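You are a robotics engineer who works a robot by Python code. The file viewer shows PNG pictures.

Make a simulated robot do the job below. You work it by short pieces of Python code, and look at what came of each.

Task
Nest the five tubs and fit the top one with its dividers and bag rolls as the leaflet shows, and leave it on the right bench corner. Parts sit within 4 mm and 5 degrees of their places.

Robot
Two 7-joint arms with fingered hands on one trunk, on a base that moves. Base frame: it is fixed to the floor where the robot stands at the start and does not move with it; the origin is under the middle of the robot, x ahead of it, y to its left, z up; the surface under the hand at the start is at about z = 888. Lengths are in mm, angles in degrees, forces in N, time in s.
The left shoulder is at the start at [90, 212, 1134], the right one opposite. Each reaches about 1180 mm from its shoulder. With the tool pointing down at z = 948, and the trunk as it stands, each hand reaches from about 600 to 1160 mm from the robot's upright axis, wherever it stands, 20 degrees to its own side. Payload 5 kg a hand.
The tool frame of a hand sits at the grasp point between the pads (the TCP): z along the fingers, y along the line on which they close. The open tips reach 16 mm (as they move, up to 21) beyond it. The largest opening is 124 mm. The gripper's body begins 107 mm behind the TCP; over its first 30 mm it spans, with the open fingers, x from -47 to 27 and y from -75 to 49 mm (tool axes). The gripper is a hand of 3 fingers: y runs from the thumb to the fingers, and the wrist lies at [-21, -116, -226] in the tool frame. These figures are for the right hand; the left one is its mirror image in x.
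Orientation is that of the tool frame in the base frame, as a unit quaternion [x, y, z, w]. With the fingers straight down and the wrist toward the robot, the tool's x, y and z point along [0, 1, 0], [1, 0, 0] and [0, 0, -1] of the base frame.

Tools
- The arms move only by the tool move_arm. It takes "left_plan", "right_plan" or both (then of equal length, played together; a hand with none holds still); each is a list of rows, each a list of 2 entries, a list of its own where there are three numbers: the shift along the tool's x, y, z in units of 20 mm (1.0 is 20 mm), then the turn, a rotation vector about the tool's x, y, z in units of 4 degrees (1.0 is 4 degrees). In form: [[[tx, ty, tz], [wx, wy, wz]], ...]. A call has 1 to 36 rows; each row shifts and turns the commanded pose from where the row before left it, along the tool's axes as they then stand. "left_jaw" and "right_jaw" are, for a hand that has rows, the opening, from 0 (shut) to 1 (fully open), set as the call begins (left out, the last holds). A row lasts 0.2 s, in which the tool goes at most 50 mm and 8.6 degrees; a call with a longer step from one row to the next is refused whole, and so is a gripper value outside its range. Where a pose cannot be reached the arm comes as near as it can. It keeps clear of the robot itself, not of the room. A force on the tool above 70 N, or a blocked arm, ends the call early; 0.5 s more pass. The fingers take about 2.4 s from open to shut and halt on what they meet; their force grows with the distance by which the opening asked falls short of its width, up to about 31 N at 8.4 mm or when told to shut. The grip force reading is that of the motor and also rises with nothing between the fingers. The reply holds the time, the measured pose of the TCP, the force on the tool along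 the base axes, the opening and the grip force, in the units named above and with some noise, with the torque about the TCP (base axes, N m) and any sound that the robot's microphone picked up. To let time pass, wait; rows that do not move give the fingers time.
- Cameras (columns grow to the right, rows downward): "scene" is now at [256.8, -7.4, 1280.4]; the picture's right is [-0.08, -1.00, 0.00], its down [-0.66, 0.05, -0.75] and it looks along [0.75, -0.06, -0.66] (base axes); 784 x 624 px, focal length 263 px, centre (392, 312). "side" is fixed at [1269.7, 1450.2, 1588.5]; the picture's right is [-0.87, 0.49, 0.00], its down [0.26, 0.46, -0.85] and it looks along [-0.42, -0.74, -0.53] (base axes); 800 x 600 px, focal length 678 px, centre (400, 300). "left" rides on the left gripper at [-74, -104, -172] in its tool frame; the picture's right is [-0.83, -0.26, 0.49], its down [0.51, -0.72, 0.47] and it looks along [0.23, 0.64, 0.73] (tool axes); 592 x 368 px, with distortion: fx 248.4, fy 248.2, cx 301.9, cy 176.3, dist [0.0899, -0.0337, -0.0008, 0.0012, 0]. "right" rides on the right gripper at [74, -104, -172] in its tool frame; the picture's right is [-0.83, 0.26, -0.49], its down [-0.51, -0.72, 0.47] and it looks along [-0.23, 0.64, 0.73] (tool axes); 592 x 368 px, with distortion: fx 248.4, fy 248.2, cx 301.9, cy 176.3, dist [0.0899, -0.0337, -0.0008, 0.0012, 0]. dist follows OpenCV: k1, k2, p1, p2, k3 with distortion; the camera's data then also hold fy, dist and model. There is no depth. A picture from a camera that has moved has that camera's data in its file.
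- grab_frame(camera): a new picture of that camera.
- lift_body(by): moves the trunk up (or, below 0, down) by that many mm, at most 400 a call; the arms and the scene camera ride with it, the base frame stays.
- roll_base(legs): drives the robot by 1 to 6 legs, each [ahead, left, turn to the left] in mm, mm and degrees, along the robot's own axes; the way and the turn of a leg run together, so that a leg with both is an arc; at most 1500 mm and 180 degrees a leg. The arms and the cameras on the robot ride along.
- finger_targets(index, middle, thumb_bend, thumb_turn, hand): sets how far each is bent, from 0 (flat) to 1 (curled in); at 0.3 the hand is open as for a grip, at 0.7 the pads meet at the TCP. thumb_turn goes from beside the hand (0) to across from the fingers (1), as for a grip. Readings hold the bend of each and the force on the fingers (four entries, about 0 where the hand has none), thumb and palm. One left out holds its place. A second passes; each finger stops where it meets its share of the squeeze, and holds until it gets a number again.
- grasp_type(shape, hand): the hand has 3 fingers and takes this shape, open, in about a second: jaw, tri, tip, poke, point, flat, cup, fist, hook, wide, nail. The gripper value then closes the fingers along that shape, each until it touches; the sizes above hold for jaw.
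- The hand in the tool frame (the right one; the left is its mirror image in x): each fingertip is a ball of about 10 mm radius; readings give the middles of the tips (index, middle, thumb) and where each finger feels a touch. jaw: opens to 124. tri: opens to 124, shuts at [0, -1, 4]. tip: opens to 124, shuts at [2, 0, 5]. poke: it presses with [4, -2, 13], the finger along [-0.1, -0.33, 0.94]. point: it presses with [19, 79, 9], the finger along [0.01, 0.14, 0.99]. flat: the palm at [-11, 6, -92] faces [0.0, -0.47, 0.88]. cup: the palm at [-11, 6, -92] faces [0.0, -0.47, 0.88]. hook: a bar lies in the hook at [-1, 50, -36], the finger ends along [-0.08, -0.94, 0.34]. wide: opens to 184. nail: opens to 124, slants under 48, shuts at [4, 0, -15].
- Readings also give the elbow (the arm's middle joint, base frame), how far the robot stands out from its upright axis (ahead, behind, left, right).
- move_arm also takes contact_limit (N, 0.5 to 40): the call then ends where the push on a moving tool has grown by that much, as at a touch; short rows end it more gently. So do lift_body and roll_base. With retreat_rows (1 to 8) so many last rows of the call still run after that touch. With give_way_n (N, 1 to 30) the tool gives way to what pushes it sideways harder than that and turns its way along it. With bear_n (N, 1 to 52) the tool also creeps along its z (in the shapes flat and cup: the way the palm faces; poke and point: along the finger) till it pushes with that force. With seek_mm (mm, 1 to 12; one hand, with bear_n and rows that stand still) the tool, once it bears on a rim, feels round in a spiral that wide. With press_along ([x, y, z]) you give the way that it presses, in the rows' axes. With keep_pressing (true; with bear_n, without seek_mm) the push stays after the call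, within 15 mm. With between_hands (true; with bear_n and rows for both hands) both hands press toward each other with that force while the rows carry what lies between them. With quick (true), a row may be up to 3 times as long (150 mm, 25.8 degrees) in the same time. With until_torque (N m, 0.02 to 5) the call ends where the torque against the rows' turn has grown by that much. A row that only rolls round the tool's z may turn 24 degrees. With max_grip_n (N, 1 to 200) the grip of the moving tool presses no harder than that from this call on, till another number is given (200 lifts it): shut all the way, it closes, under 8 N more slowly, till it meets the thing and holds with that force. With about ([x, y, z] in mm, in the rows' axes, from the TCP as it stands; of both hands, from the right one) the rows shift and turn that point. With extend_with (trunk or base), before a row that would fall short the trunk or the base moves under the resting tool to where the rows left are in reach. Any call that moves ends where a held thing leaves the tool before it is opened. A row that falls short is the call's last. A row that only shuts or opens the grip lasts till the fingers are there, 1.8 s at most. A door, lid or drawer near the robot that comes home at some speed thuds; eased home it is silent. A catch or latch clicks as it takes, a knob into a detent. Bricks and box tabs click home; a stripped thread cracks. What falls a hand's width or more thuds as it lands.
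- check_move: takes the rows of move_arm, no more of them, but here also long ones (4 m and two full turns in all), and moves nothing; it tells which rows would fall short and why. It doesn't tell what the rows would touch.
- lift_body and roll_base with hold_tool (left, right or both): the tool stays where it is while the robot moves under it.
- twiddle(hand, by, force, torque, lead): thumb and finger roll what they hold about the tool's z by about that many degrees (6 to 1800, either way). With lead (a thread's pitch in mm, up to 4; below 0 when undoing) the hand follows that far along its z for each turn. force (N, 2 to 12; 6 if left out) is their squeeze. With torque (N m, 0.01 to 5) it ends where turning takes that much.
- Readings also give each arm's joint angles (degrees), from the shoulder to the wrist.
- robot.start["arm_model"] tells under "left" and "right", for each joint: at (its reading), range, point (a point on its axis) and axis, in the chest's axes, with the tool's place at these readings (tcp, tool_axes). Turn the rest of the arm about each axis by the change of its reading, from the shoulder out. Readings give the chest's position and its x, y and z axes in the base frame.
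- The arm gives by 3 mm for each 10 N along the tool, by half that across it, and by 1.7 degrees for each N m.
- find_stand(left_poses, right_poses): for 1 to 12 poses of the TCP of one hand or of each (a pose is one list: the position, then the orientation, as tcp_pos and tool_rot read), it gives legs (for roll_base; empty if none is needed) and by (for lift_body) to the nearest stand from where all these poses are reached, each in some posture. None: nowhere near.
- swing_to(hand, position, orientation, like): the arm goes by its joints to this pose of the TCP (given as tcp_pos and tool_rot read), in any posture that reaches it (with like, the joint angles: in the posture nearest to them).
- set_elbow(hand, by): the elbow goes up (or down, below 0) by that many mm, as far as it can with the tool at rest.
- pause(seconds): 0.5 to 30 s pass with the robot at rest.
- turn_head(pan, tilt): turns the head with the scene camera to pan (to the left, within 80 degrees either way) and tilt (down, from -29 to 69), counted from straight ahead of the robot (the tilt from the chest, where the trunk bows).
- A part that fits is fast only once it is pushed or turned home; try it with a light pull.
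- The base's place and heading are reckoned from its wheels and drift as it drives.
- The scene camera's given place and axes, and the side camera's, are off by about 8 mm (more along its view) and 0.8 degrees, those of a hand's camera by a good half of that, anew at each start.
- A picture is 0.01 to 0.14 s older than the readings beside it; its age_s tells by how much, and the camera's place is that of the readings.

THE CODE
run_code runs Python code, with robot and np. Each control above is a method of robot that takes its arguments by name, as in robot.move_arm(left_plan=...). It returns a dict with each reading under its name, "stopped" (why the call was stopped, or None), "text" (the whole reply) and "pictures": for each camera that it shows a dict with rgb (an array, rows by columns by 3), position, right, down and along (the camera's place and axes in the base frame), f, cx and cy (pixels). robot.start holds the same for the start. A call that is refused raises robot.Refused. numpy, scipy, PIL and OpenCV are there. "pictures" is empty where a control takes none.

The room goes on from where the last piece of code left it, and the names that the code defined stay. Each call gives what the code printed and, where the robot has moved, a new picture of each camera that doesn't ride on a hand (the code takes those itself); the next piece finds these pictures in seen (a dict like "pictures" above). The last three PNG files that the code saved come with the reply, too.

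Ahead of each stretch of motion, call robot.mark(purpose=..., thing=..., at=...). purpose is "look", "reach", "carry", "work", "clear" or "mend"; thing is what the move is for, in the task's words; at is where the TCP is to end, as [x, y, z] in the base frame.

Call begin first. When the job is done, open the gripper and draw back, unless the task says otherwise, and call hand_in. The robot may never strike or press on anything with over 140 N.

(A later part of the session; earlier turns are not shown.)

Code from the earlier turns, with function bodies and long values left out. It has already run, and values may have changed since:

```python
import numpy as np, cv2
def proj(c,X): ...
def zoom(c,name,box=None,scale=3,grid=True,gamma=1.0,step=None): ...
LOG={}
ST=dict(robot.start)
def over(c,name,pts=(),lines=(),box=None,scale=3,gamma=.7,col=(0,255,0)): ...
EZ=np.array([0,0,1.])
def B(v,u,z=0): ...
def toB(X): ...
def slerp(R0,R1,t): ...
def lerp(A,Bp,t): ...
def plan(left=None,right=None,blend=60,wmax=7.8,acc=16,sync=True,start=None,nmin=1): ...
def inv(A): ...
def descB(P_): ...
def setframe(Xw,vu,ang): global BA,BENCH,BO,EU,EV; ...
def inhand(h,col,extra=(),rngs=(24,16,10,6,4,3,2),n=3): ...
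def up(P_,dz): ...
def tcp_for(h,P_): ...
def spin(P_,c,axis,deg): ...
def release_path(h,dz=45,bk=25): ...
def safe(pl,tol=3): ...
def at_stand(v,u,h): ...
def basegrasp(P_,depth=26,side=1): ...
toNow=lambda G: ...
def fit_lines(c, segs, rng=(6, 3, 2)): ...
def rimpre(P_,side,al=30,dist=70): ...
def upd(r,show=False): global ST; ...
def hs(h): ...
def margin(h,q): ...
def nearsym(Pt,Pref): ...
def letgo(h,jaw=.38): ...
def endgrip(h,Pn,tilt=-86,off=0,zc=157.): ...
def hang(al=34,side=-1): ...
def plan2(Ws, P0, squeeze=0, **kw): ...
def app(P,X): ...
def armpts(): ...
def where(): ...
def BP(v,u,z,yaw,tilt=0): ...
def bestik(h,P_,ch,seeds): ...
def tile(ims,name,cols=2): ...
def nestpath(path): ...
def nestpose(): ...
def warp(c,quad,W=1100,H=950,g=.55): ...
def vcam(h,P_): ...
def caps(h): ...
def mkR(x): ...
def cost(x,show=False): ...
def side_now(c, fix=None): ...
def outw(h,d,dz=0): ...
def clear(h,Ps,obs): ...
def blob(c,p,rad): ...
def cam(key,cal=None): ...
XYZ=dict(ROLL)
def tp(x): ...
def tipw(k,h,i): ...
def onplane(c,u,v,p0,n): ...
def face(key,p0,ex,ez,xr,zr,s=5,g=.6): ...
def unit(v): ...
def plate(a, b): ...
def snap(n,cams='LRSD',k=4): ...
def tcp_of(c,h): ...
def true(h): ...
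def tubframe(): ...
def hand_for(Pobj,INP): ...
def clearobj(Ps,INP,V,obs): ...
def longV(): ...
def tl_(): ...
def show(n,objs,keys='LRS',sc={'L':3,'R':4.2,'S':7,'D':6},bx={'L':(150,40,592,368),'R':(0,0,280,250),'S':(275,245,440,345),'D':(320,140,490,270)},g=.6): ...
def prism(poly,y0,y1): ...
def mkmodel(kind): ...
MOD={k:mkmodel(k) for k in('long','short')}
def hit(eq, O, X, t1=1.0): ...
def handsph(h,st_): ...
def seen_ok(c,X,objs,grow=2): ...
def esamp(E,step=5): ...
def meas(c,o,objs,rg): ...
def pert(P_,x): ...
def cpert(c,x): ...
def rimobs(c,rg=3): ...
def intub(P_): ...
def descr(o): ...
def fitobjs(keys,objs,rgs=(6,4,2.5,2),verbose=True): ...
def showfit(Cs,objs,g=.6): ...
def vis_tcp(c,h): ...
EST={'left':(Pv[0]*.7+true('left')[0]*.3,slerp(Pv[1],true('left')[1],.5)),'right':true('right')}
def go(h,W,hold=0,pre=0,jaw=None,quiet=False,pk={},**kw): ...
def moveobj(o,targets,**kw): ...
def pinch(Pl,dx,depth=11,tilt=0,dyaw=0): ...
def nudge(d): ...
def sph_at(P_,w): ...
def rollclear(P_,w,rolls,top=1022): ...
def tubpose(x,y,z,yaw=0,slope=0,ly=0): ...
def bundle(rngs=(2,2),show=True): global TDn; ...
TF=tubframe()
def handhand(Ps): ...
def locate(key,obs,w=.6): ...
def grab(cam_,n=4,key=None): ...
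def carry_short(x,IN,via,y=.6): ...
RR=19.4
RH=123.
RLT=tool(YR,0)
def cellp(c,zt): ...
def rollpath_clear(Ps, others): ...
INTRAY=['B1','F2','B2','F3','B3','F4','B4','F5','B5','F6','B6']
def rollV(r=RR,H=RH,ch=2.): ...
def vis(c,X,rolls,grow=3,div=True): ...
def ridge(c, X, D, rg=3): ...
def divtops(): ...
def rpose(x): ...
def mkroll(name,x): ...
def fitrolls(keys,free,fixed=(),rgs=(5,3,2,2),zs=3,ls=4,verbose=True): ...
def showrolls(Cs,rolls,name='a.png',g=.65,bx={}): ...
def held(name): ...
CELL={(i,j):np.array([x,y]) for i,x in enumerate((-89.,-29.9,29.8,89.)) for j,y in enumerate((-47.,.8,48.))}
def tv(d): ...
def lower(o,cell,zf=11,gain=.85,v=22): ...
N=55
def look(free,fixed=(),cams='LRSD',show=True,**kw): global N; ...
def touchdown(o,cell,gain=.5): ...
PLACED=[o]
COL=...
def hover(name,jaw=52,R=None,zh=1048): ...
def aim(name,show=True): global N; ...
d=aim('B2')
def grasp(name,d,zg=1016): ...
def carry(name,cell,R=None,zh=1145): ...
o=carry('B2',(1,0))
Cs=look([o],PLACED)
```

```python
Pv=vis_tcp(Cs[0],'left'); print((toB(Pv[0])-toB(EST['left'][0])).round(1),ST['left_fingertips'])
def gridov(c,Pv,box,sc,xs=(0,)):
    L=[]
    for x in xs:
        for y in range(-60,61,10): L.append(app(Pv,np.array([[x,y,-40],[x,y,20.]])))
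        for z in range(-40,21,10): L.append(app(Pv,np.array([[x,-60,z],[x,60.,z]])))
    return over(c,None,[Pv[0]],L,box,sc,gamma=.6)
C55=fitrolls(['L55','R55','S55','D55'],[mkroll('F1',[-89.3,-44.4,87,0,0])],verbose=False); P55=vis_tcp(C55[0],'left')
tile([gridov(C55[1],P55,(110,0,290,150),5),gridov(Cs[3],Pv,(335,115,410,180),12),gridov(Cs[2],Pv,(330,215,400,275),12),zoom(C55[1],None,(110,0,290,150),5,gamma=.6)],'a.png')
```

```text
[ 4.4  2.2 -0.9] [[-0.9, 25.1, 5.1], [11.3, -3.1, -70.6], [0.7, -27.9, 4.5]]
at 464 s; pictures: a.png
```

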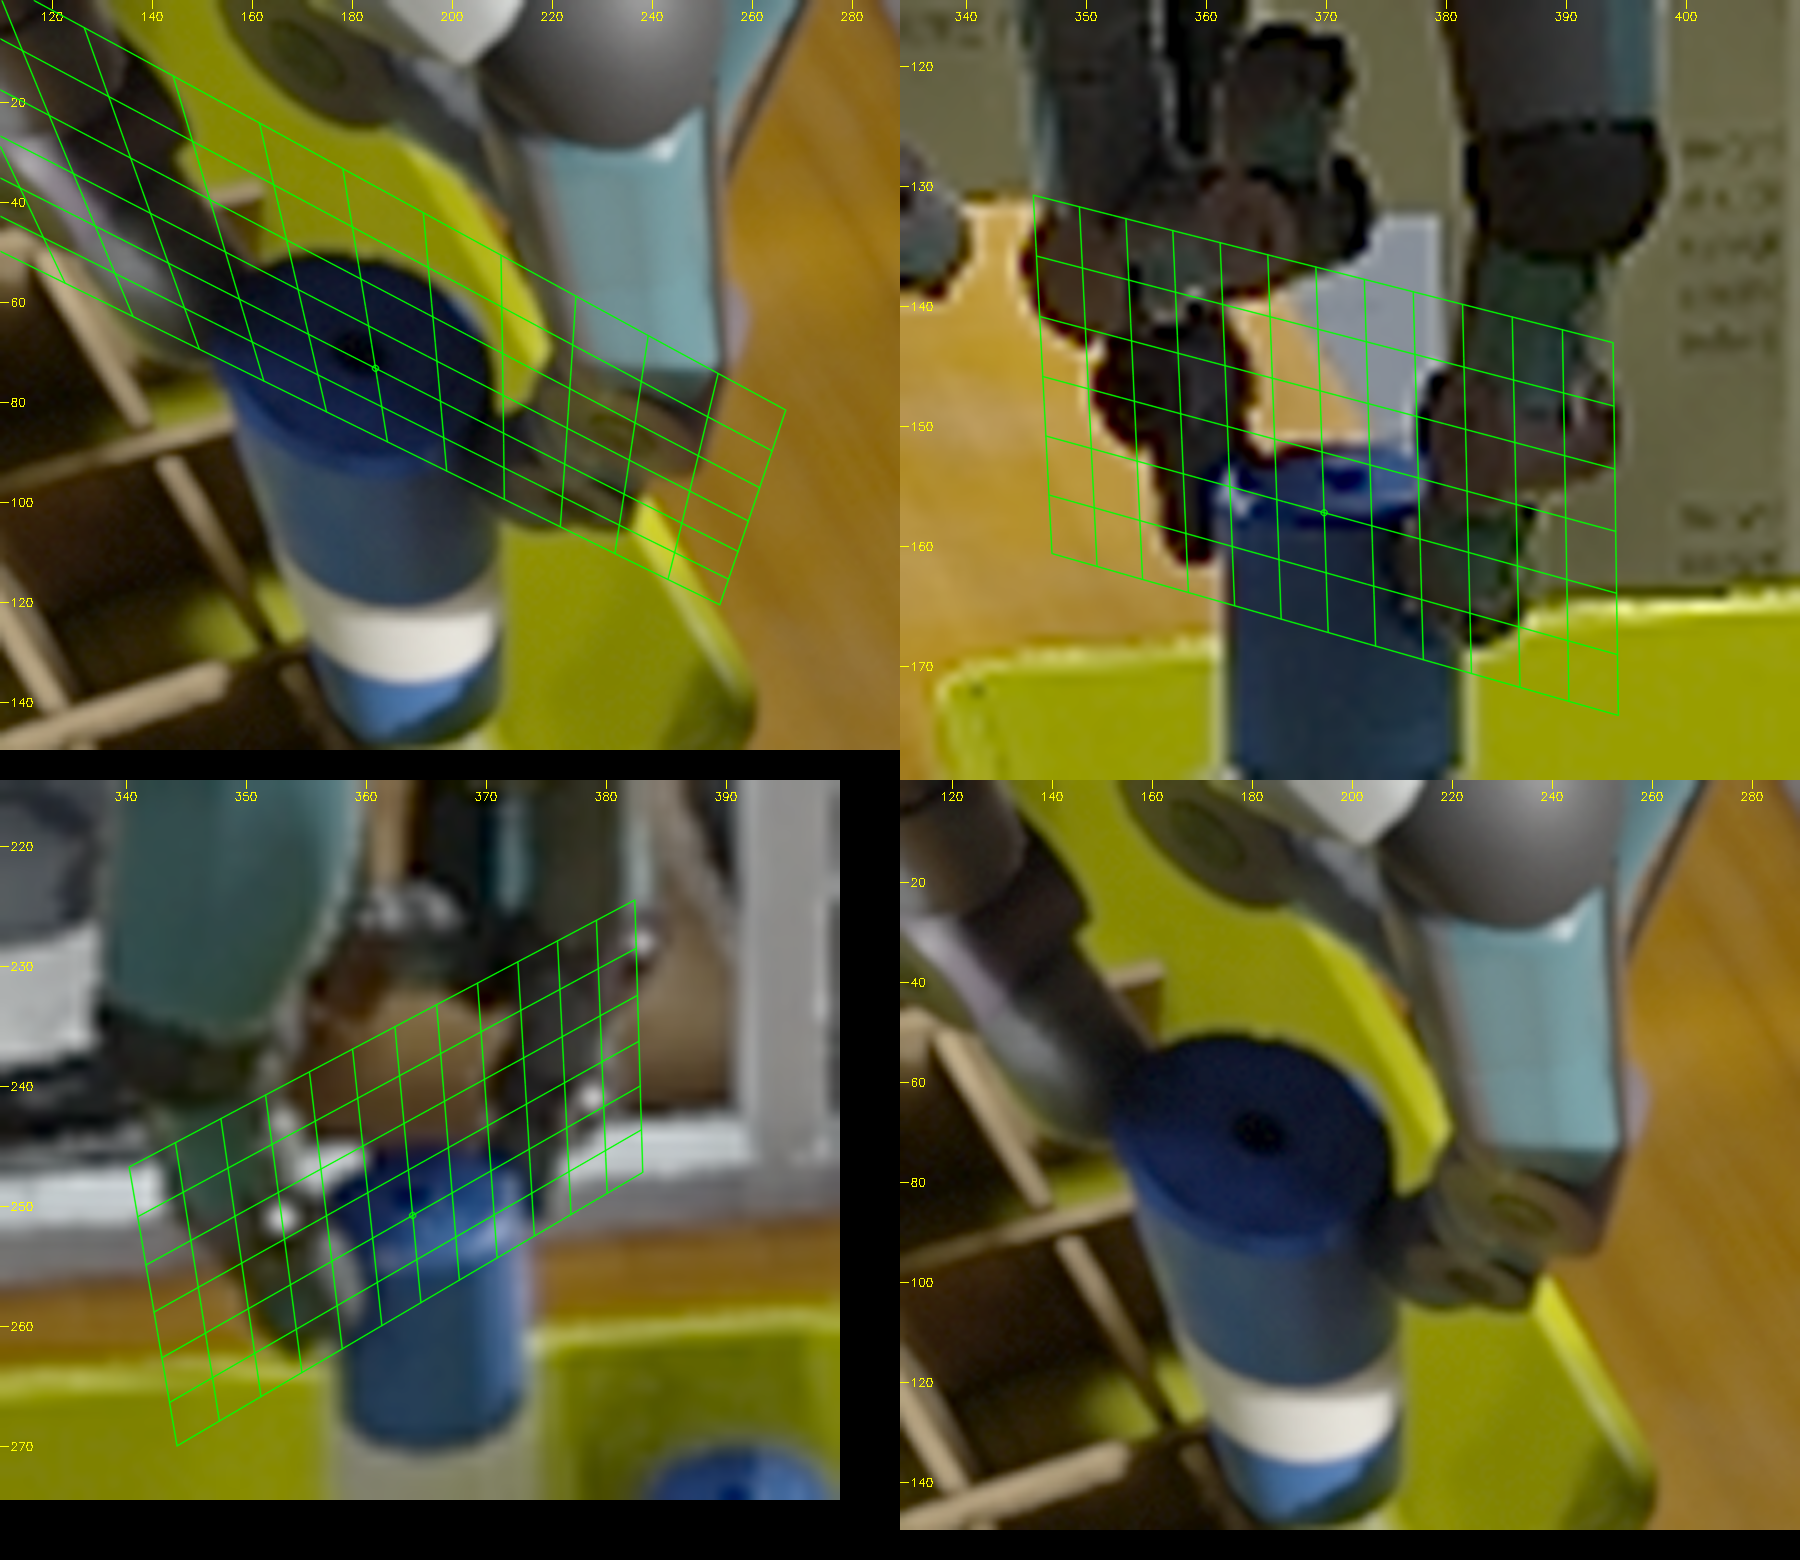

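```python
def place(o,cell,jaw=44,tol=2.2):
    lower(o,cell,zf=12); Cs=look([o],PLACED,rgs=(3,2,2),show=False)
    e=CELL[cell]-o['x'][:2]-np.radians(o['x'][3:])*20; print('err',e.round(1),'F',ST['left_wrist_force'])
    if np.abs(e).max()>3.2 or o['x'][2]>16 or np.abs(o['x'][3:]).max()>2.5: showrolls(Cs,[o]+PLACED); return False
    r=touchdown(o,cell,gain=.6); Cs=look([o],PLACED,rgs=(3,2,2),show=False)
    e=CELL[cell]-o['x'][:2]-np.radians(o['x'][3:])*20; print('err',e.round(1))
    if np.abs(e).max()>tol or o['x'][2]>7.5 or not r['stopped']: showrolls(Cs,[o]+PLACED); return False
    release(o,jaw); return True
def release(o,jaw=44):
    robot.mark(purpose='clear',thing=COL[o['name']]+' bag roll',at=(EST['left'][0]+EZ*40).round(0).tolist())
    go('left',[],hold=2,jaw=jaw); print(ST['left_fingertips'],ST['left_finger forces'])
    look([o],PLACED,rgs=(3,2,2)); PLACED.append(o)
    assert max(ST['left_finger forces'])<1
ok=place(o,(1,0)); print(ok)
```

```text
left 5 rows, est [ 161.8  960.3 1073.5] read-est [ 1.6  1.9 -1.3] [ 1.6  2.6 -2.4] [-0.   0.3 -0. ] F [ 0.1  0.2 -1.1] w 31.4 g 9.5
res [('L61', -1, 121, 0.1), ('L61', -1, 41, 0.5), ('L61', 0, 22, 0.35), ('R61', -1, 35, 0.1), ('R61', -1, 70, 0.29), ('R61', 0, 20, 0.28), ('S61', -1, 77, 0.15), ('S61', -1, 66, 0.25), ('S61', 0, 16, 0.24), ('D61', -1, 12, 0.21), ('D61', -1, 31, 0.24), ('D61', 0, 21, 0.31)]
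B2 foot [-30.7 -43.8  10.6] lean [ 0.5 -0.4] top [-29.7 -44.8 133.6]
err [ 0.7 -3. ] F [0.2, 0.2, -1.1]
STOPPED stopped in row 4 (left hand): the force on the tool changed by as much as was asked; the commanded pose now lies on the row's line, as far along as the tool got
left 4 rows, est [ 163.6  960.6 1065.9] read-est [ 0.6  0.4 -0.7] [1.7 1.3 0.7] [ 0.1  0.3 -0.1] F [-0.6 -0.   1.5] w 31.4 g 9.2
went 7.6 of expected 5.6
res [('L62', -1, 122, 0.09), ('L62', -1, 41, 0.39), ('L62', 0, 20, 0.3), ('R62', -1, 34, 0.11), ('R62', -1, 70, 0.26), ('R62', 0, 24, 0.36), ('S62', -1, 76, 0.13), ('S62', -1, 67, 0.25), ('S62', 0, 14, 0.31), ('D62', -1, 13, 0.17), ('D62', -1, 31, 0.23), ('D62', 0, 19, 0.21)]
B2 foot [-31.2 -45.9   5.1] lean [ 0.3 -0.8] top [-30.5 -47.6 128.1]
err [ 1.2 -0.8]
left 2 rows, est [ 163.6  960.6 1065.9] read-est [ 0.6  0.4 -0.8] [1.5 1.3 0.6] [ 0.1  0.3 -0.1] F [0.  0.  0.5] w 46.3 g 0.0
[[-1.7, 32.1, 4.5], [12.0, -4.4, -57.9], [-0.4, -33.3, 4.2]] [0.0, 0.0, 0.0, 0.0, 0.1, 0.0]
res [('L63', -1, 102, 0.1), ('L63', -1, 46, 0.59), ('L63', 0, 21, 0.21), ('R63', -1, 32, 0.09), ('R63', -1, 70, 0.25), ('R63', 0, 27, 0.23), ('S63', -1, 73, 0.15), ('S63', -1, 65, 0.24), ('S63', 0, 12, 0.33), ('D63', -1, 13, 0.19), ('D63', -1, 32, 0.28), ('D63', 0, 17, 0.2)]
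B2 foot [-30.6 -46.8   4.7] lean [ 0.3 -0.5] top [-29.9 -47.9 127.7]
True
at 468 s; pictures: scene, side, a.png
```

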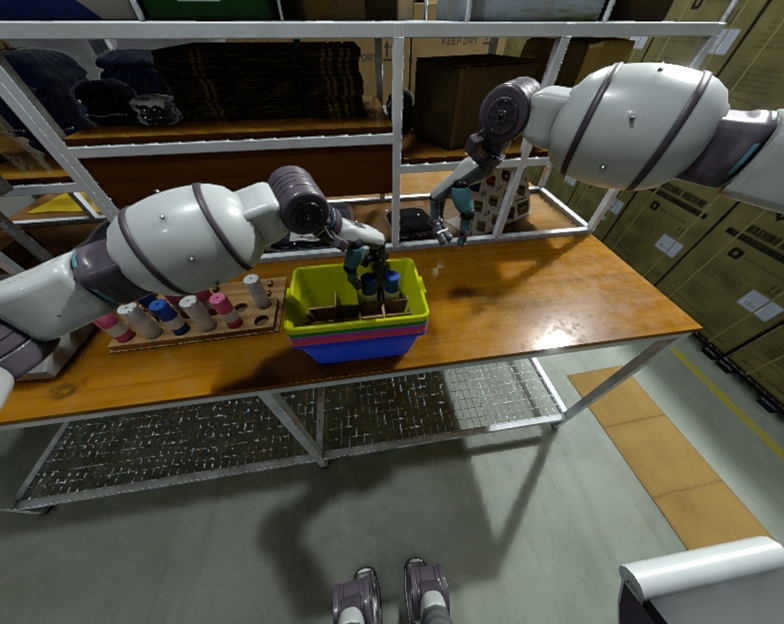

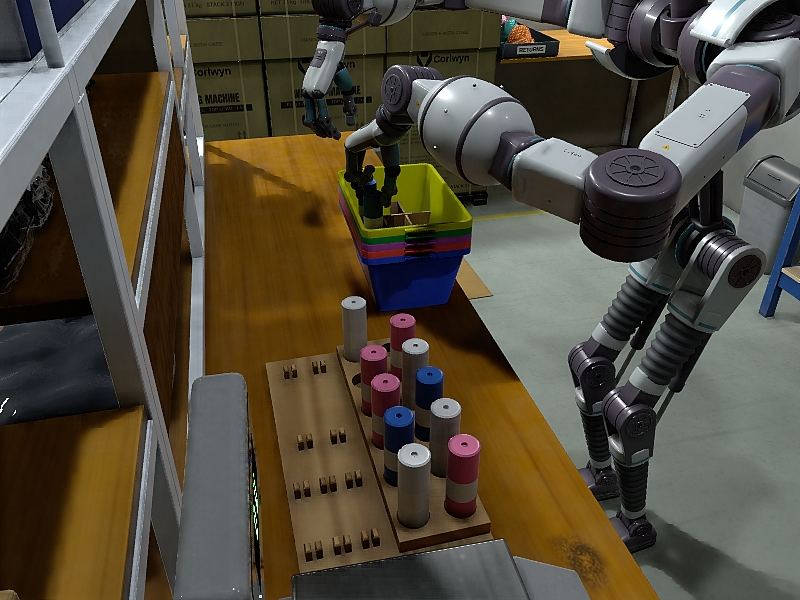

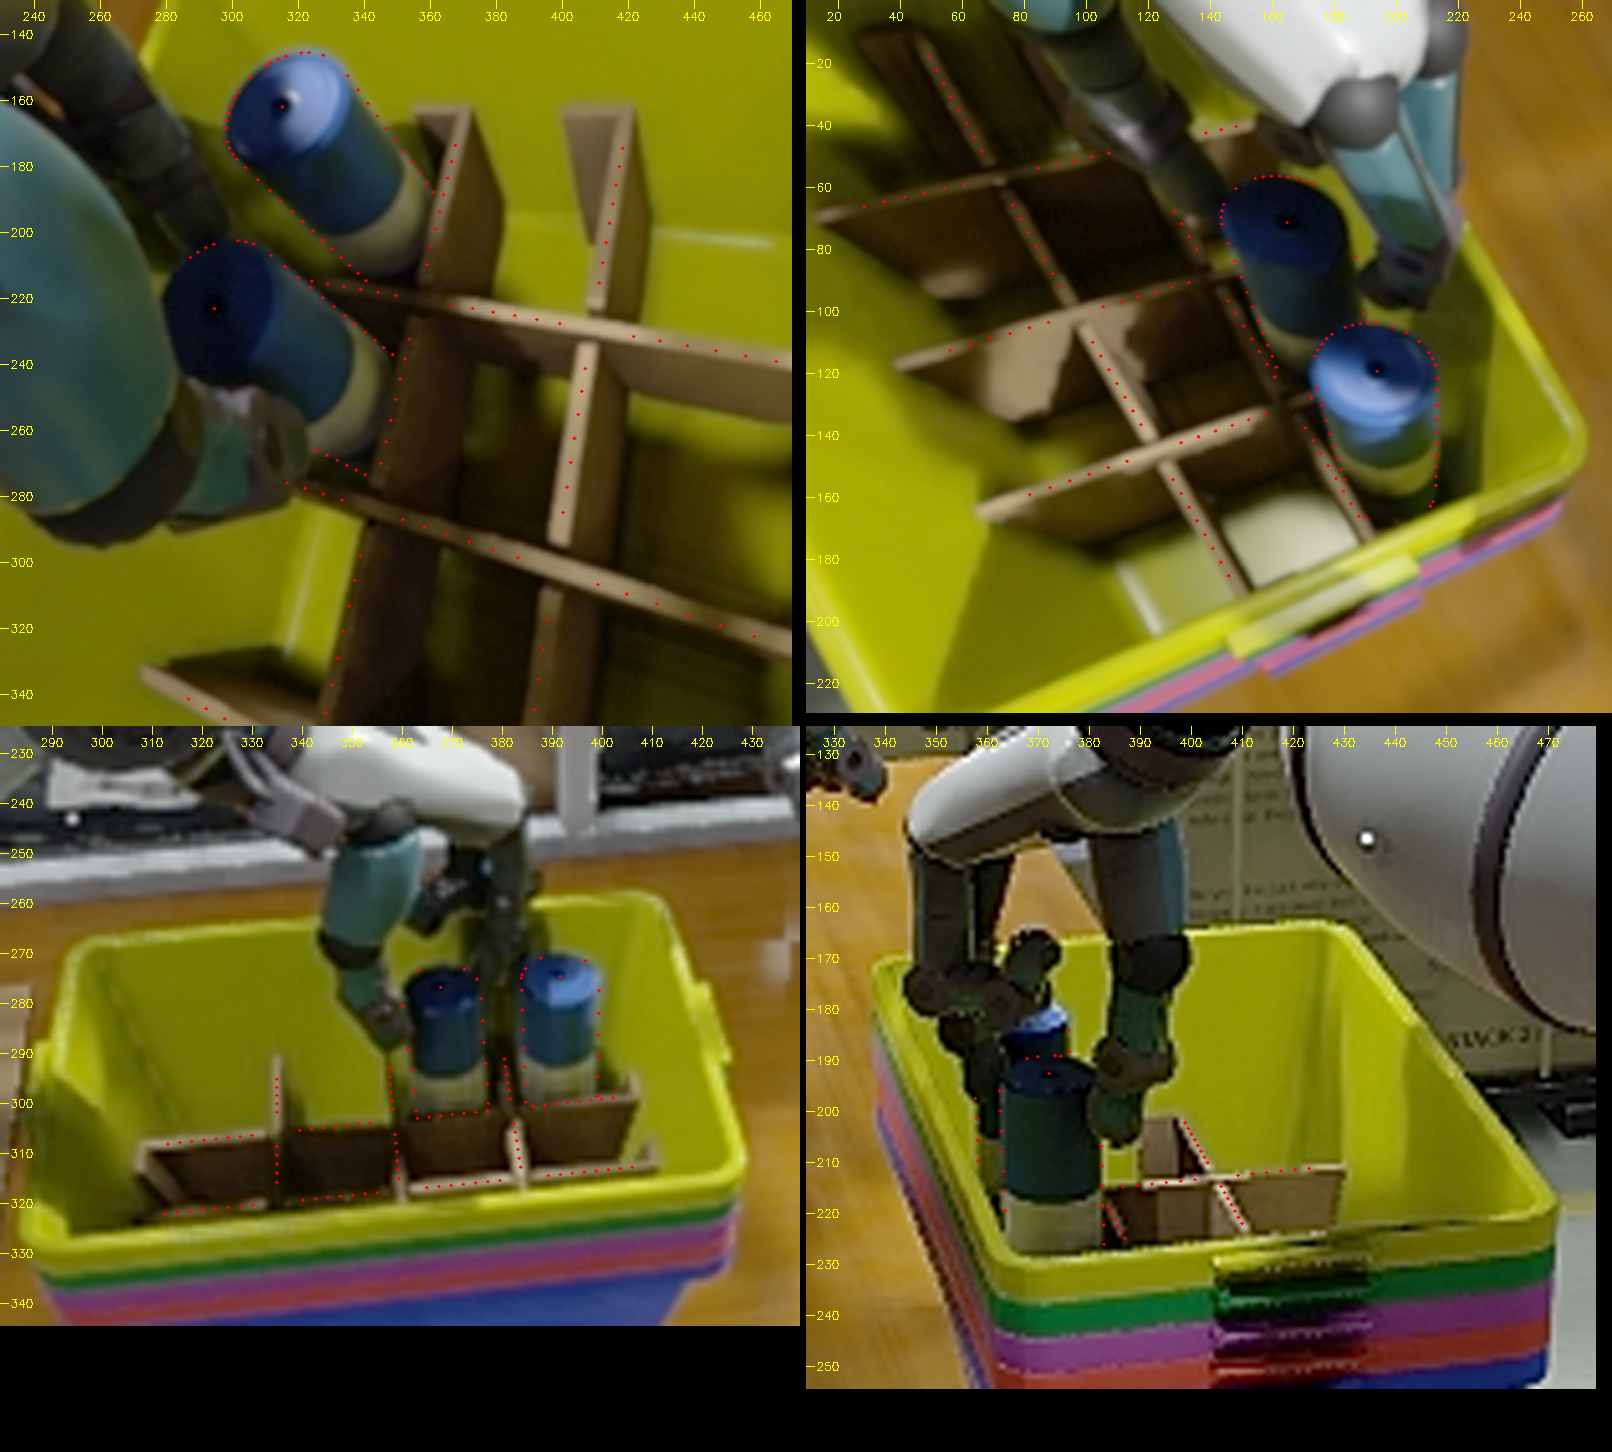

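```python
BIAS=np.array([-.5,1.3])
def lower(o,cell,zf=12,gain=.55,v=22):
    p,R=EST['left']; t=app(inv(TF),p[None])[0][:2]; f=o['x'][:2]+np.radians(o['x'][3:])*20
    d=CELL[cell]-(t+gain*(f-t)+(1-gain)*BIAS); dz=o['x'][2]-zf
    W=[(p+tv([*d,-max(o['x'][2]-72,4)]),R,12,6),(p+tv([*d,-dz]),R,v)]
    go('left',W); o['x'][:2]=CELL[cell]; o['x'][2]-=dz; o['P']=rpose(o['x'])
hover('F4',jaw=None); d=aim('F4')
```

```text
left 16 rows, est [ 199.9 1484.  1048. ] read-est [-1.8 -1.2 -0.7] [-0.7  0.  -1.7] [-0.1  0.3 -0.1] F [ 0.5 -1.  -1. ] w 45.3 g 0.1
[('B1', np.float64(312.49), np.float64(79.43)), ('F2', np.float64(342.04), np.float64(114.49)), ('F3', np.float64(326.79), np.float64(168.07)), ('F4', np.float64(308.18), np.float64(234.1)), ('F5', np.float64(284.9), np.float64(319.3)), ('B5', np.float64(232.23), np.float64(296.41))]
seen-est [-1.8  0.1 -0.8] res 1.1
at 472 s; pictures: scene, side, b.png
```

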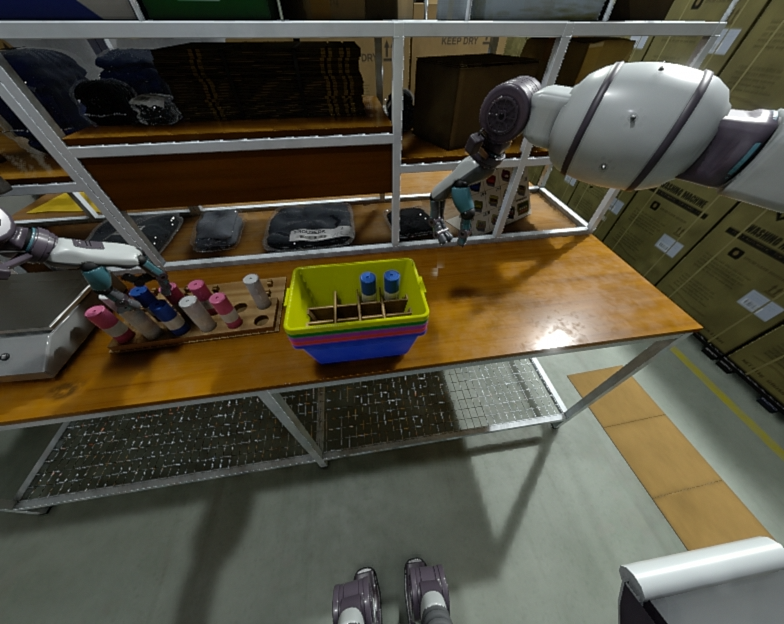

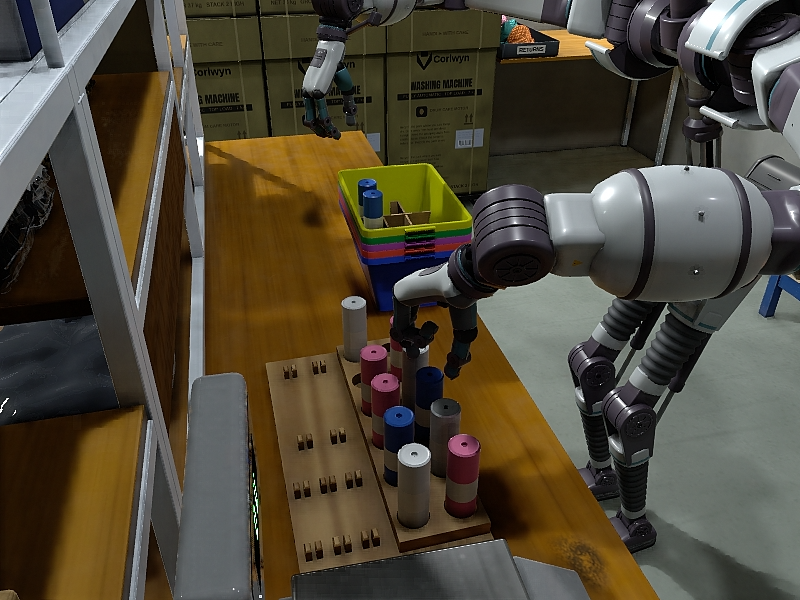

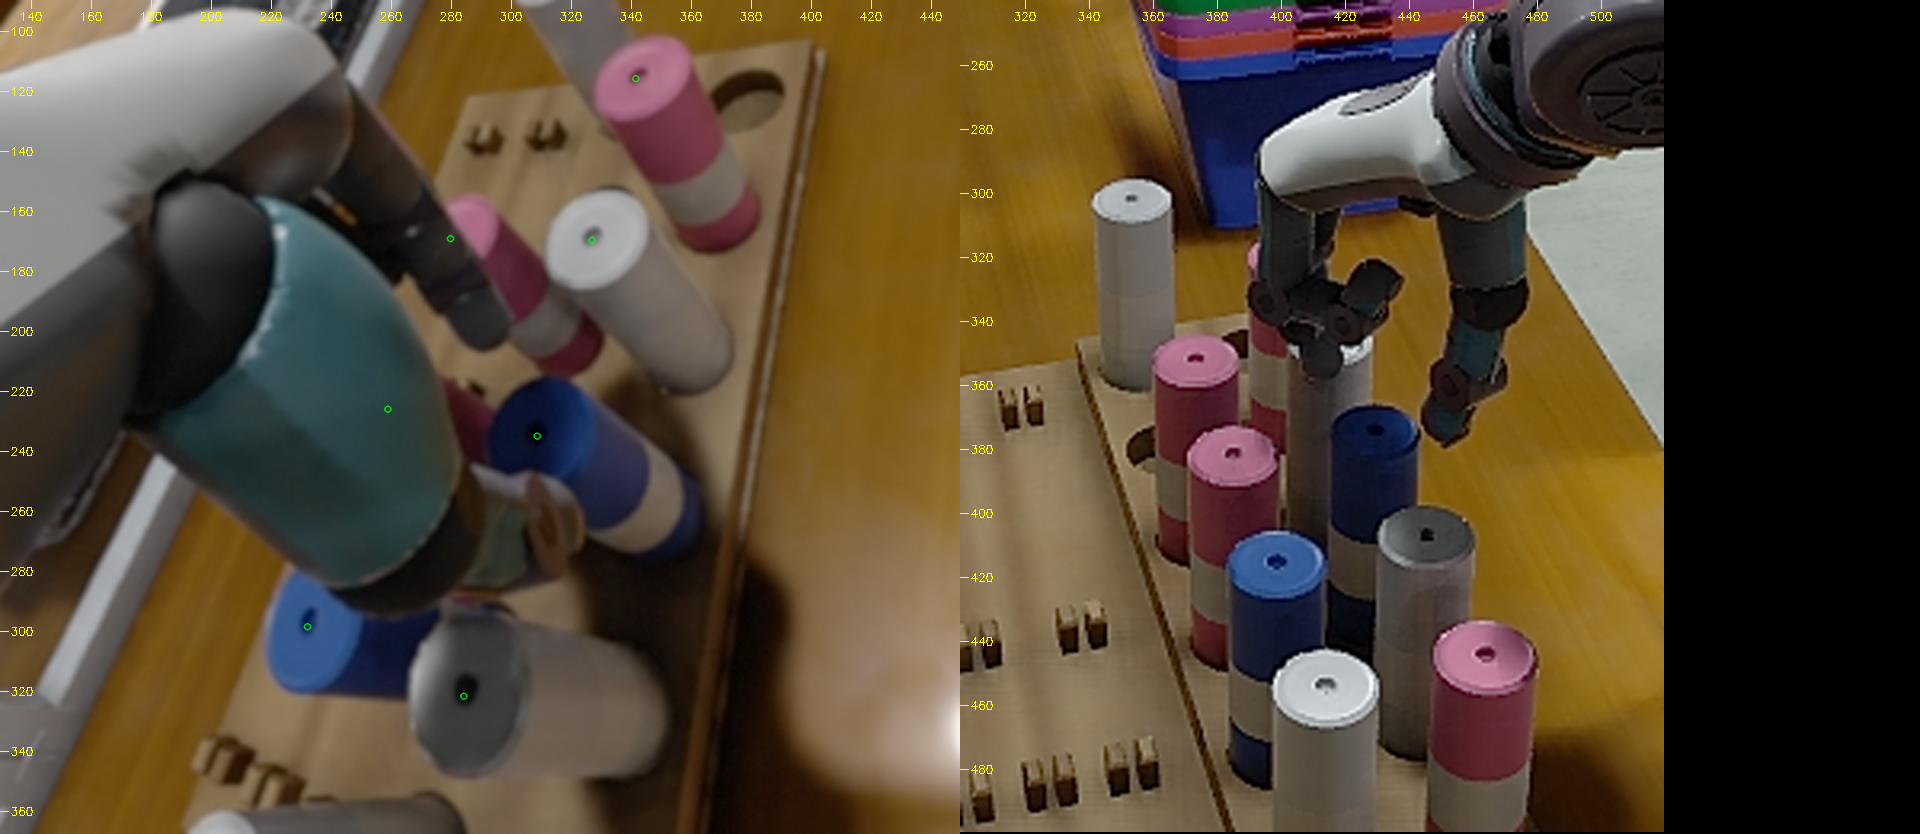

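```python
grasp('F4',d*.7); o=carry('F4',(2,0)); Cs=look([o],PLACED)
good=np.abs(o['x'][:2]-CELL[(2,0)]).max()<6 and np.abs(o['x'][3:]).max()<1.6
if good: print(place(o,(2,0)))
```

```text
left 3 rows, est [ 199.9 1484.  1016. ] read-est [ 2.1  0.1 -1.2] [ 2.   2.1 -1.5] [-0.   0.2 -0.1] F [ 0.5 -0.1 -0.6] w 45.3 g 0.1
w 35.6 touch [[-1.0, 20.5, 4.7], None, [0.2, -17.8, 2.9]] [6.6, 0.0, 0.0, 0.0, 7.1, 0.1] F [-0.2, 0.1, -0.8]
{'nest': 23.4, 'F3': 30.4, 'B3': 54.6, 'B4': 23.7, 'F5': 32.1, 'B5': 55.5, 'in B2': 20.9}
left 19 rows, est [ 165.2 1021.5 1145. ] read-est [3.2 1.1 1.2] [2.6 2.3 0.8] [ 0.   0.2 -0.1] F [ 0.7  0.2 -1.4] w 35.6 g 9.6
[[-0.8, 20.6, 5.5], None, [-0.7, -17.7, 3.8]]
res [('L65', -1, 135, 0.15), ('L65', -1, 71, 0.24), ('L65', 0, 53, 0.26), ('R65', -1, 57, 0.08), ('R65', -1, 84, 0.29), ('R65', 0, 41, 0.4), ('S65', -1, 88, 0.15), ('S65', -1, 81, 0.25), ('S65', 0, 31, 0.3), ('D65', -1, 17, 0.08), ('D65', -1, 26, 0.25), ('D65', 0, 37, 0.17)]
F4 foot [ 29.  -50.6  86.4] lean [0.1 0.6] top [ 29.2 -49.2 209.4]
left 5 rows, est [ 163.9 1022.2 1070.6] read-est [2.  1.4 1.5] [1.5 2.9 1.6] [-0.1  0.2 -0.1] F [0.3 0.1 0.2] w 35.6 g 8.7
res [('L66', -1, 146, 0.17), ('L66', -1, 74, 0.25), ('L66', 0, 25, 0.28), ('R66', -1, 50, 0.1), ('R66', -1, 83, 0.27), ('R66', 0, 28, 0.42), ('S66', -1, 78, 0.12), ('S66', -1, 75, 0.23), ('S66', 0, 15, 0.26), ('D66', -1, 11, 0.13), ('D66', -1, 23, 0.23), ('D66', 0, 13, 0.14)]
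F4 foot [ 32.1 -46.1  12.2] lean [-0.2 -0.8] top [ 31.7 -47.8 135.2]
err [-2.2 -0.6] F [0.3, 0.0, 0.2]
STOPPED stopped in row 4 (left hand): the force on the tool changed by as much as was asked; the commanded pose now lies on the row's line, as far along as the tool got
left 4 rows, est [ 164.2 1020.9 1063.2] read-est [ 2.1  1.3 -0.3] [1.2 2.2 0.2] [-0.1  0.3  0. ] F [0.  0.8 1.2] w 35.9 g 9.2
went 7.4 of expected 7.2
res [('L67', -1, 150, 0.14), ('L67', -1, 74, 0.25), ('L67', 0, 25, 0.17), ('R67', -1, 48, 0.13), ('R67', -1, 85, 0.27), ('R67', 0, 28, 0.38), ('S67', -1, 81, 0.13), ('S67', -1, 76, 0.24), ('S67', 0, 18, 0.28), ('D67', -1, 11, 0.12), ('D67', -1, 20, 0.29), ('D67', 0, 13, 0.28)]
F4 foot [ 29.5 -44.8   4.8] lean [-0.4 -1.5] top [ 28.8 -48.1 127.7]
err [ 0.4 -1.7]
left 2 rows, est [ 164.2 1020.9 1063.2] read-est [ 2.2  1.4 -0.3] [1.1 2.4 0.1] [-0.1  0.3  0. ] F [-0.4  0.5 -0.1] w 45.6 g 0.0
[[-1.1, 30.8, 4.9], [13.4, -4.1, -59.9], [-0.3, -33.1, 3.2]] [0.0, 0.0, 0.0, 0.0, 0.0, 0.0]
res [('L68', -1, 146, 0.14), ('L68', -1, 75, 0.25), ('L68', 0, 24, 0.11), ('R68', -1, 48, 0.1), ('R68', -1, 81, 0.26), ('R68', 0, 27, 0.36), ('S68', -1, 78, 0.14), ('S68', -1, 73, 0.23), ('S68', 0, 21, 0.31), ('D68', -1, 10, 0.09), ('D68', -1, 17, 0.32), ('D68', 0, 15, 0.32)]
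F4 foot [ 29.6 -44.8   5. ] lean [-0.3 -1.4] top [ 28.9 -47.8 127.9]
True
at 483 s; pictures: scene, side, a.png
```

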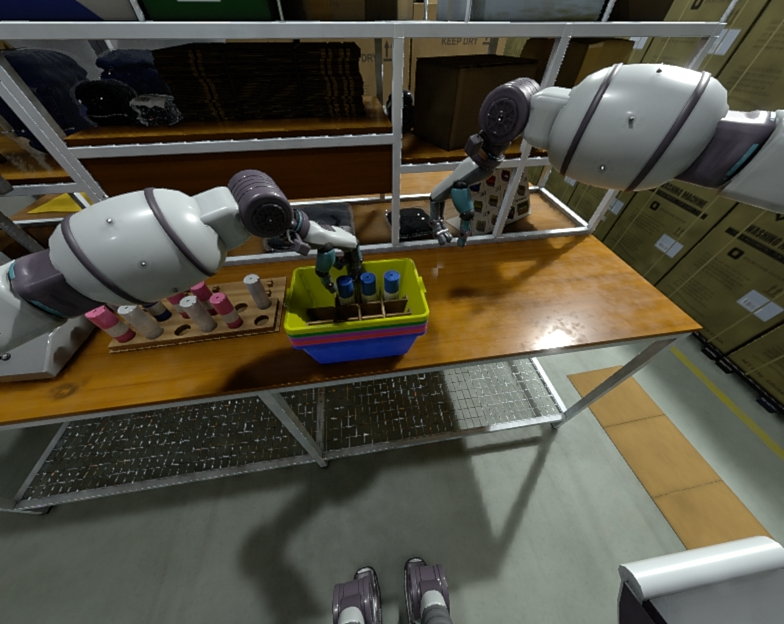

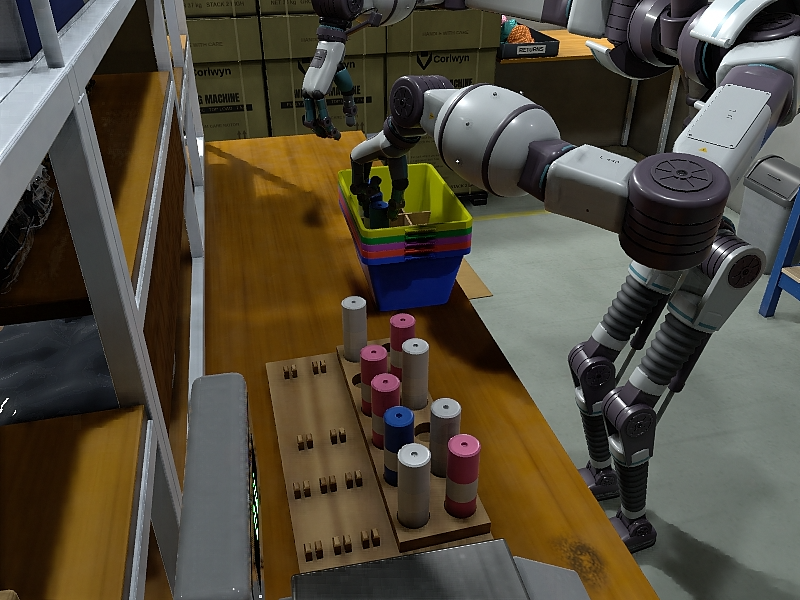

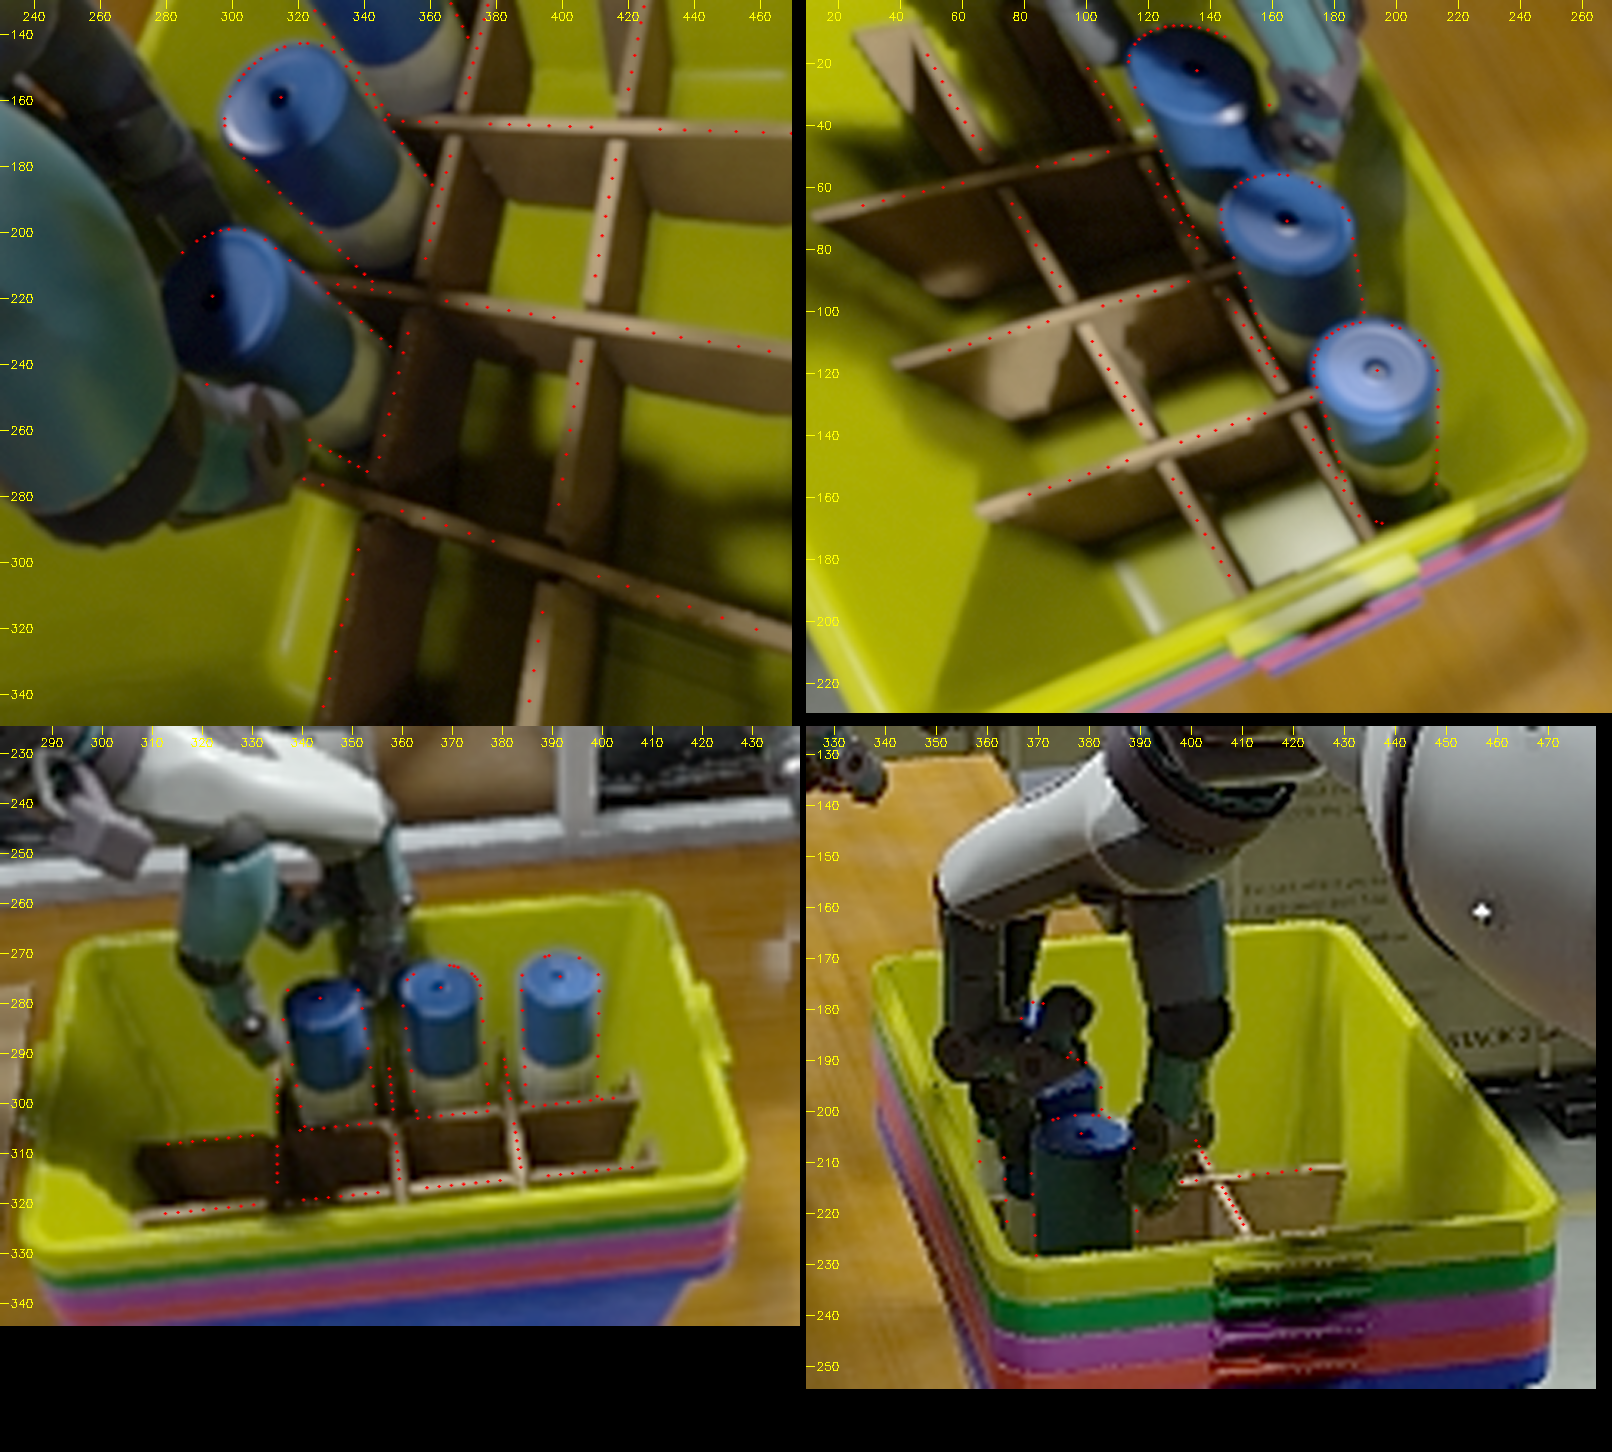

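```python
def place(o,cell,jaw=44,tol=2.2):
    lean=o['x'][3:].copy()
    lower(o,cell,zf=12); Cs=look([o],PLACED,rgs=(3,2,2),show=False,ls=.25)
    e=CELL[cell]-o['x'][:2]-np.radians(o['x'][3:])*20; print('err',e.round(1),'F',ST['left_wrist_force'])
    if np.abs(e).max()>3.4 or o['x'][2]>16 or np.abs(o['x'][3:]).max()>2.5: showrolls(Cs,[o]+PLACED); return False
    r=touchdown(o,cell,gain=.6); o['x'][3:]=lean; Cs=look([o],PLACED,rgs=(3,2,2),show=False,ls=.25)
    e=CELL[cell]-o['x'][:2]-np.radians(o['x'][3:])*20; print('err',e.round(1))
    if np.abs(e).max()>tol or o['x'][2]>7.5 or not r['stopped']: showrolls(Cs,[o]+PLACED); return False
    release(o,jaw); return True
def release(o,jaw=44):
    robot.mark(purpose='clear',thing=COL[o['name']]+' bag roll',at=(EST['left'][0]+EZ*40).round(0).tolist())
    go('left',[],hold=2,jaw=jaw); print(ST['left_fingertips'],ST['left_finger forces'])
    o['x'][3:]=0; o['P']=rpose(o['x']); look([o],PLACED,rgs=(3,2,2),ls=.15); PLACED.append(o)
    assert max(ST['left_finger forces'])<1
def cycle(name,cell):
    hover(name,jaw=None); d=aim(name)
    if np.abs(d).max()>4: print('aim off'); return None
    grasp(name,d*.7); o=carry(name,cell); Cs=look([o],PLACED)
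    if np.abs(o['x'][:2]-CELL[cell]).max()<6 and np.abs(o['x'][3:]).max()<1.6: print('placed',place(o,cell))
    return o
_f=fitrolls
def fitrolls(keys,free,fixed=(),**kw):
    import io,contextlib
    b=io.StringIO()
    with contextlib.redirect_stdout(b): Cs=_f(keys,free,fixed,**kw)
    print('\n'.join(l for l in b.getvalue().split('\n') if l and not l.startswith('res'))); return Cs
o=cycle('B5',(3,0))
```

```text
left 17 rows, est [ 261.3 1555.5 1048. ] read-est [ 2.3  1.4 -0.1] [3.  1.6 1.5] [ 0.   0.3 -0. ] F [-0.6  0.2 -0.3] w 45.8 g 0.1
[('B1', np.float64(370.77), np.float64(28.75)), ('F2', np.float64(415.61), np.float64(54.47)), ('F3', np.float64(406.06), np.float64(105.65)), ('B3', np.float64(346.49), np.float64(113.69)), ('B4', np.float64(331.1), np.float64(167.51)), ('F5', np.float64(381.18), np.float64(245.78)), ('B5', np.float64(313.47), np.float64(233.61)), ('F6', np.float64(365.26), np.float64(353.59)), ('B6', np.float64(290.35), np.float64(319.7))]
seen-est [ 2.5  0.6 -0.3] res 1.7
left 3 rows, est [ 261.3 1555.5 1016. ] read-est [-1.4  1.9  0.4] [ 0.4  2.4 -1.4] [ 0.1  0.2 -0. ] F [-0.2  0.9 -0.4] w 45.8 g 0.1
w 36.9 touch [[-0.6, 20.8, 5.1], None, [0.0, -16.8, 3.0]] [7.3, 0.1, 0.0, 0.0, 7.1, 0.0] F [0.6, -0.9, 0.4]
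{'nest': 23.2, 'B4': 31.5, 'F5': 23.2, 'F6': 54.4, 'B6': 30.7, 'in F4': 21.3}
left 20 rows, est [ 166.4 1080.7 1145. ] read-est [2.3 3.3 1. ] [2.3 5.1 1.8] [-0.   0.2 -0.1] F [ 0.   0.3 -1.3] w 36.9 g 8.7
[[-0.1, 21.1, 4.1], None, [-1.1, -16.6, 3.1]]
B5 foot [ 90.6 -49.2  87.2] lean [ 0.2 -0.2] top [ 91.1 -49.6 210.2]
left 5 rows, est [ 165.7 1080.  1069.8] read-est [-2.  -1.2  0.3] [-0.6 -1.   1.3] [ 0.   0.3 -0.1] F [-0.4  0.1 -0.3] w 36.9 g 8.3
B5 foot [ 87.5 -46.3  12.2] lean [ 0.4 -0.4] top [ 88.3 -47.1 135.2]
err [ 1.4 -0.6] F [-0.4, 0.2, -0.3]
STOPPED stopped in row 4 (left hand): the force on the tool changed by as much as was asked; the commanded pose now lies on the row's line, as far along as the tool got
left 4 rows, est [ 166.1 1080.8 1064.2] read-est [ 0.5 -0.  -0.3] [ 1.1 -0.8  0.2] [-0.   0.3  0.1] F [-0.8 -0.4  0.2] w 36.9 g 9.1
went 5.6 of expected 7.2
B5 foot [ 87.2 -47.2   4.7] lean [ 0.1 -0.3] top [ 87.4 -47.9 127.7]
err [1.8 0.3]
left 2 rows, est [ 166.1 1080.8 1064.2] read-est [ 0.5 -0.1 -0.3] [ 1.  -0.9  0.1] [-0.   0.3  0.1] F [-0.3 -0.3  0.1] w 45.3 g 0.1
[[-0.9, 31.3, 5.1], [12.7, -4.5, -58.0], [0.5, -32.0, 2.8]] [0.0, 0.0, 0.0, 0.0, 0.0, 0.0]
B5 foot [ 87.1 -47.3   4.9] lean [ 0.  -0.1] top [ 87.1 -47.4 127.9]
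placed True
at 500 s; pictures: scene, side, b.png, a.png
```

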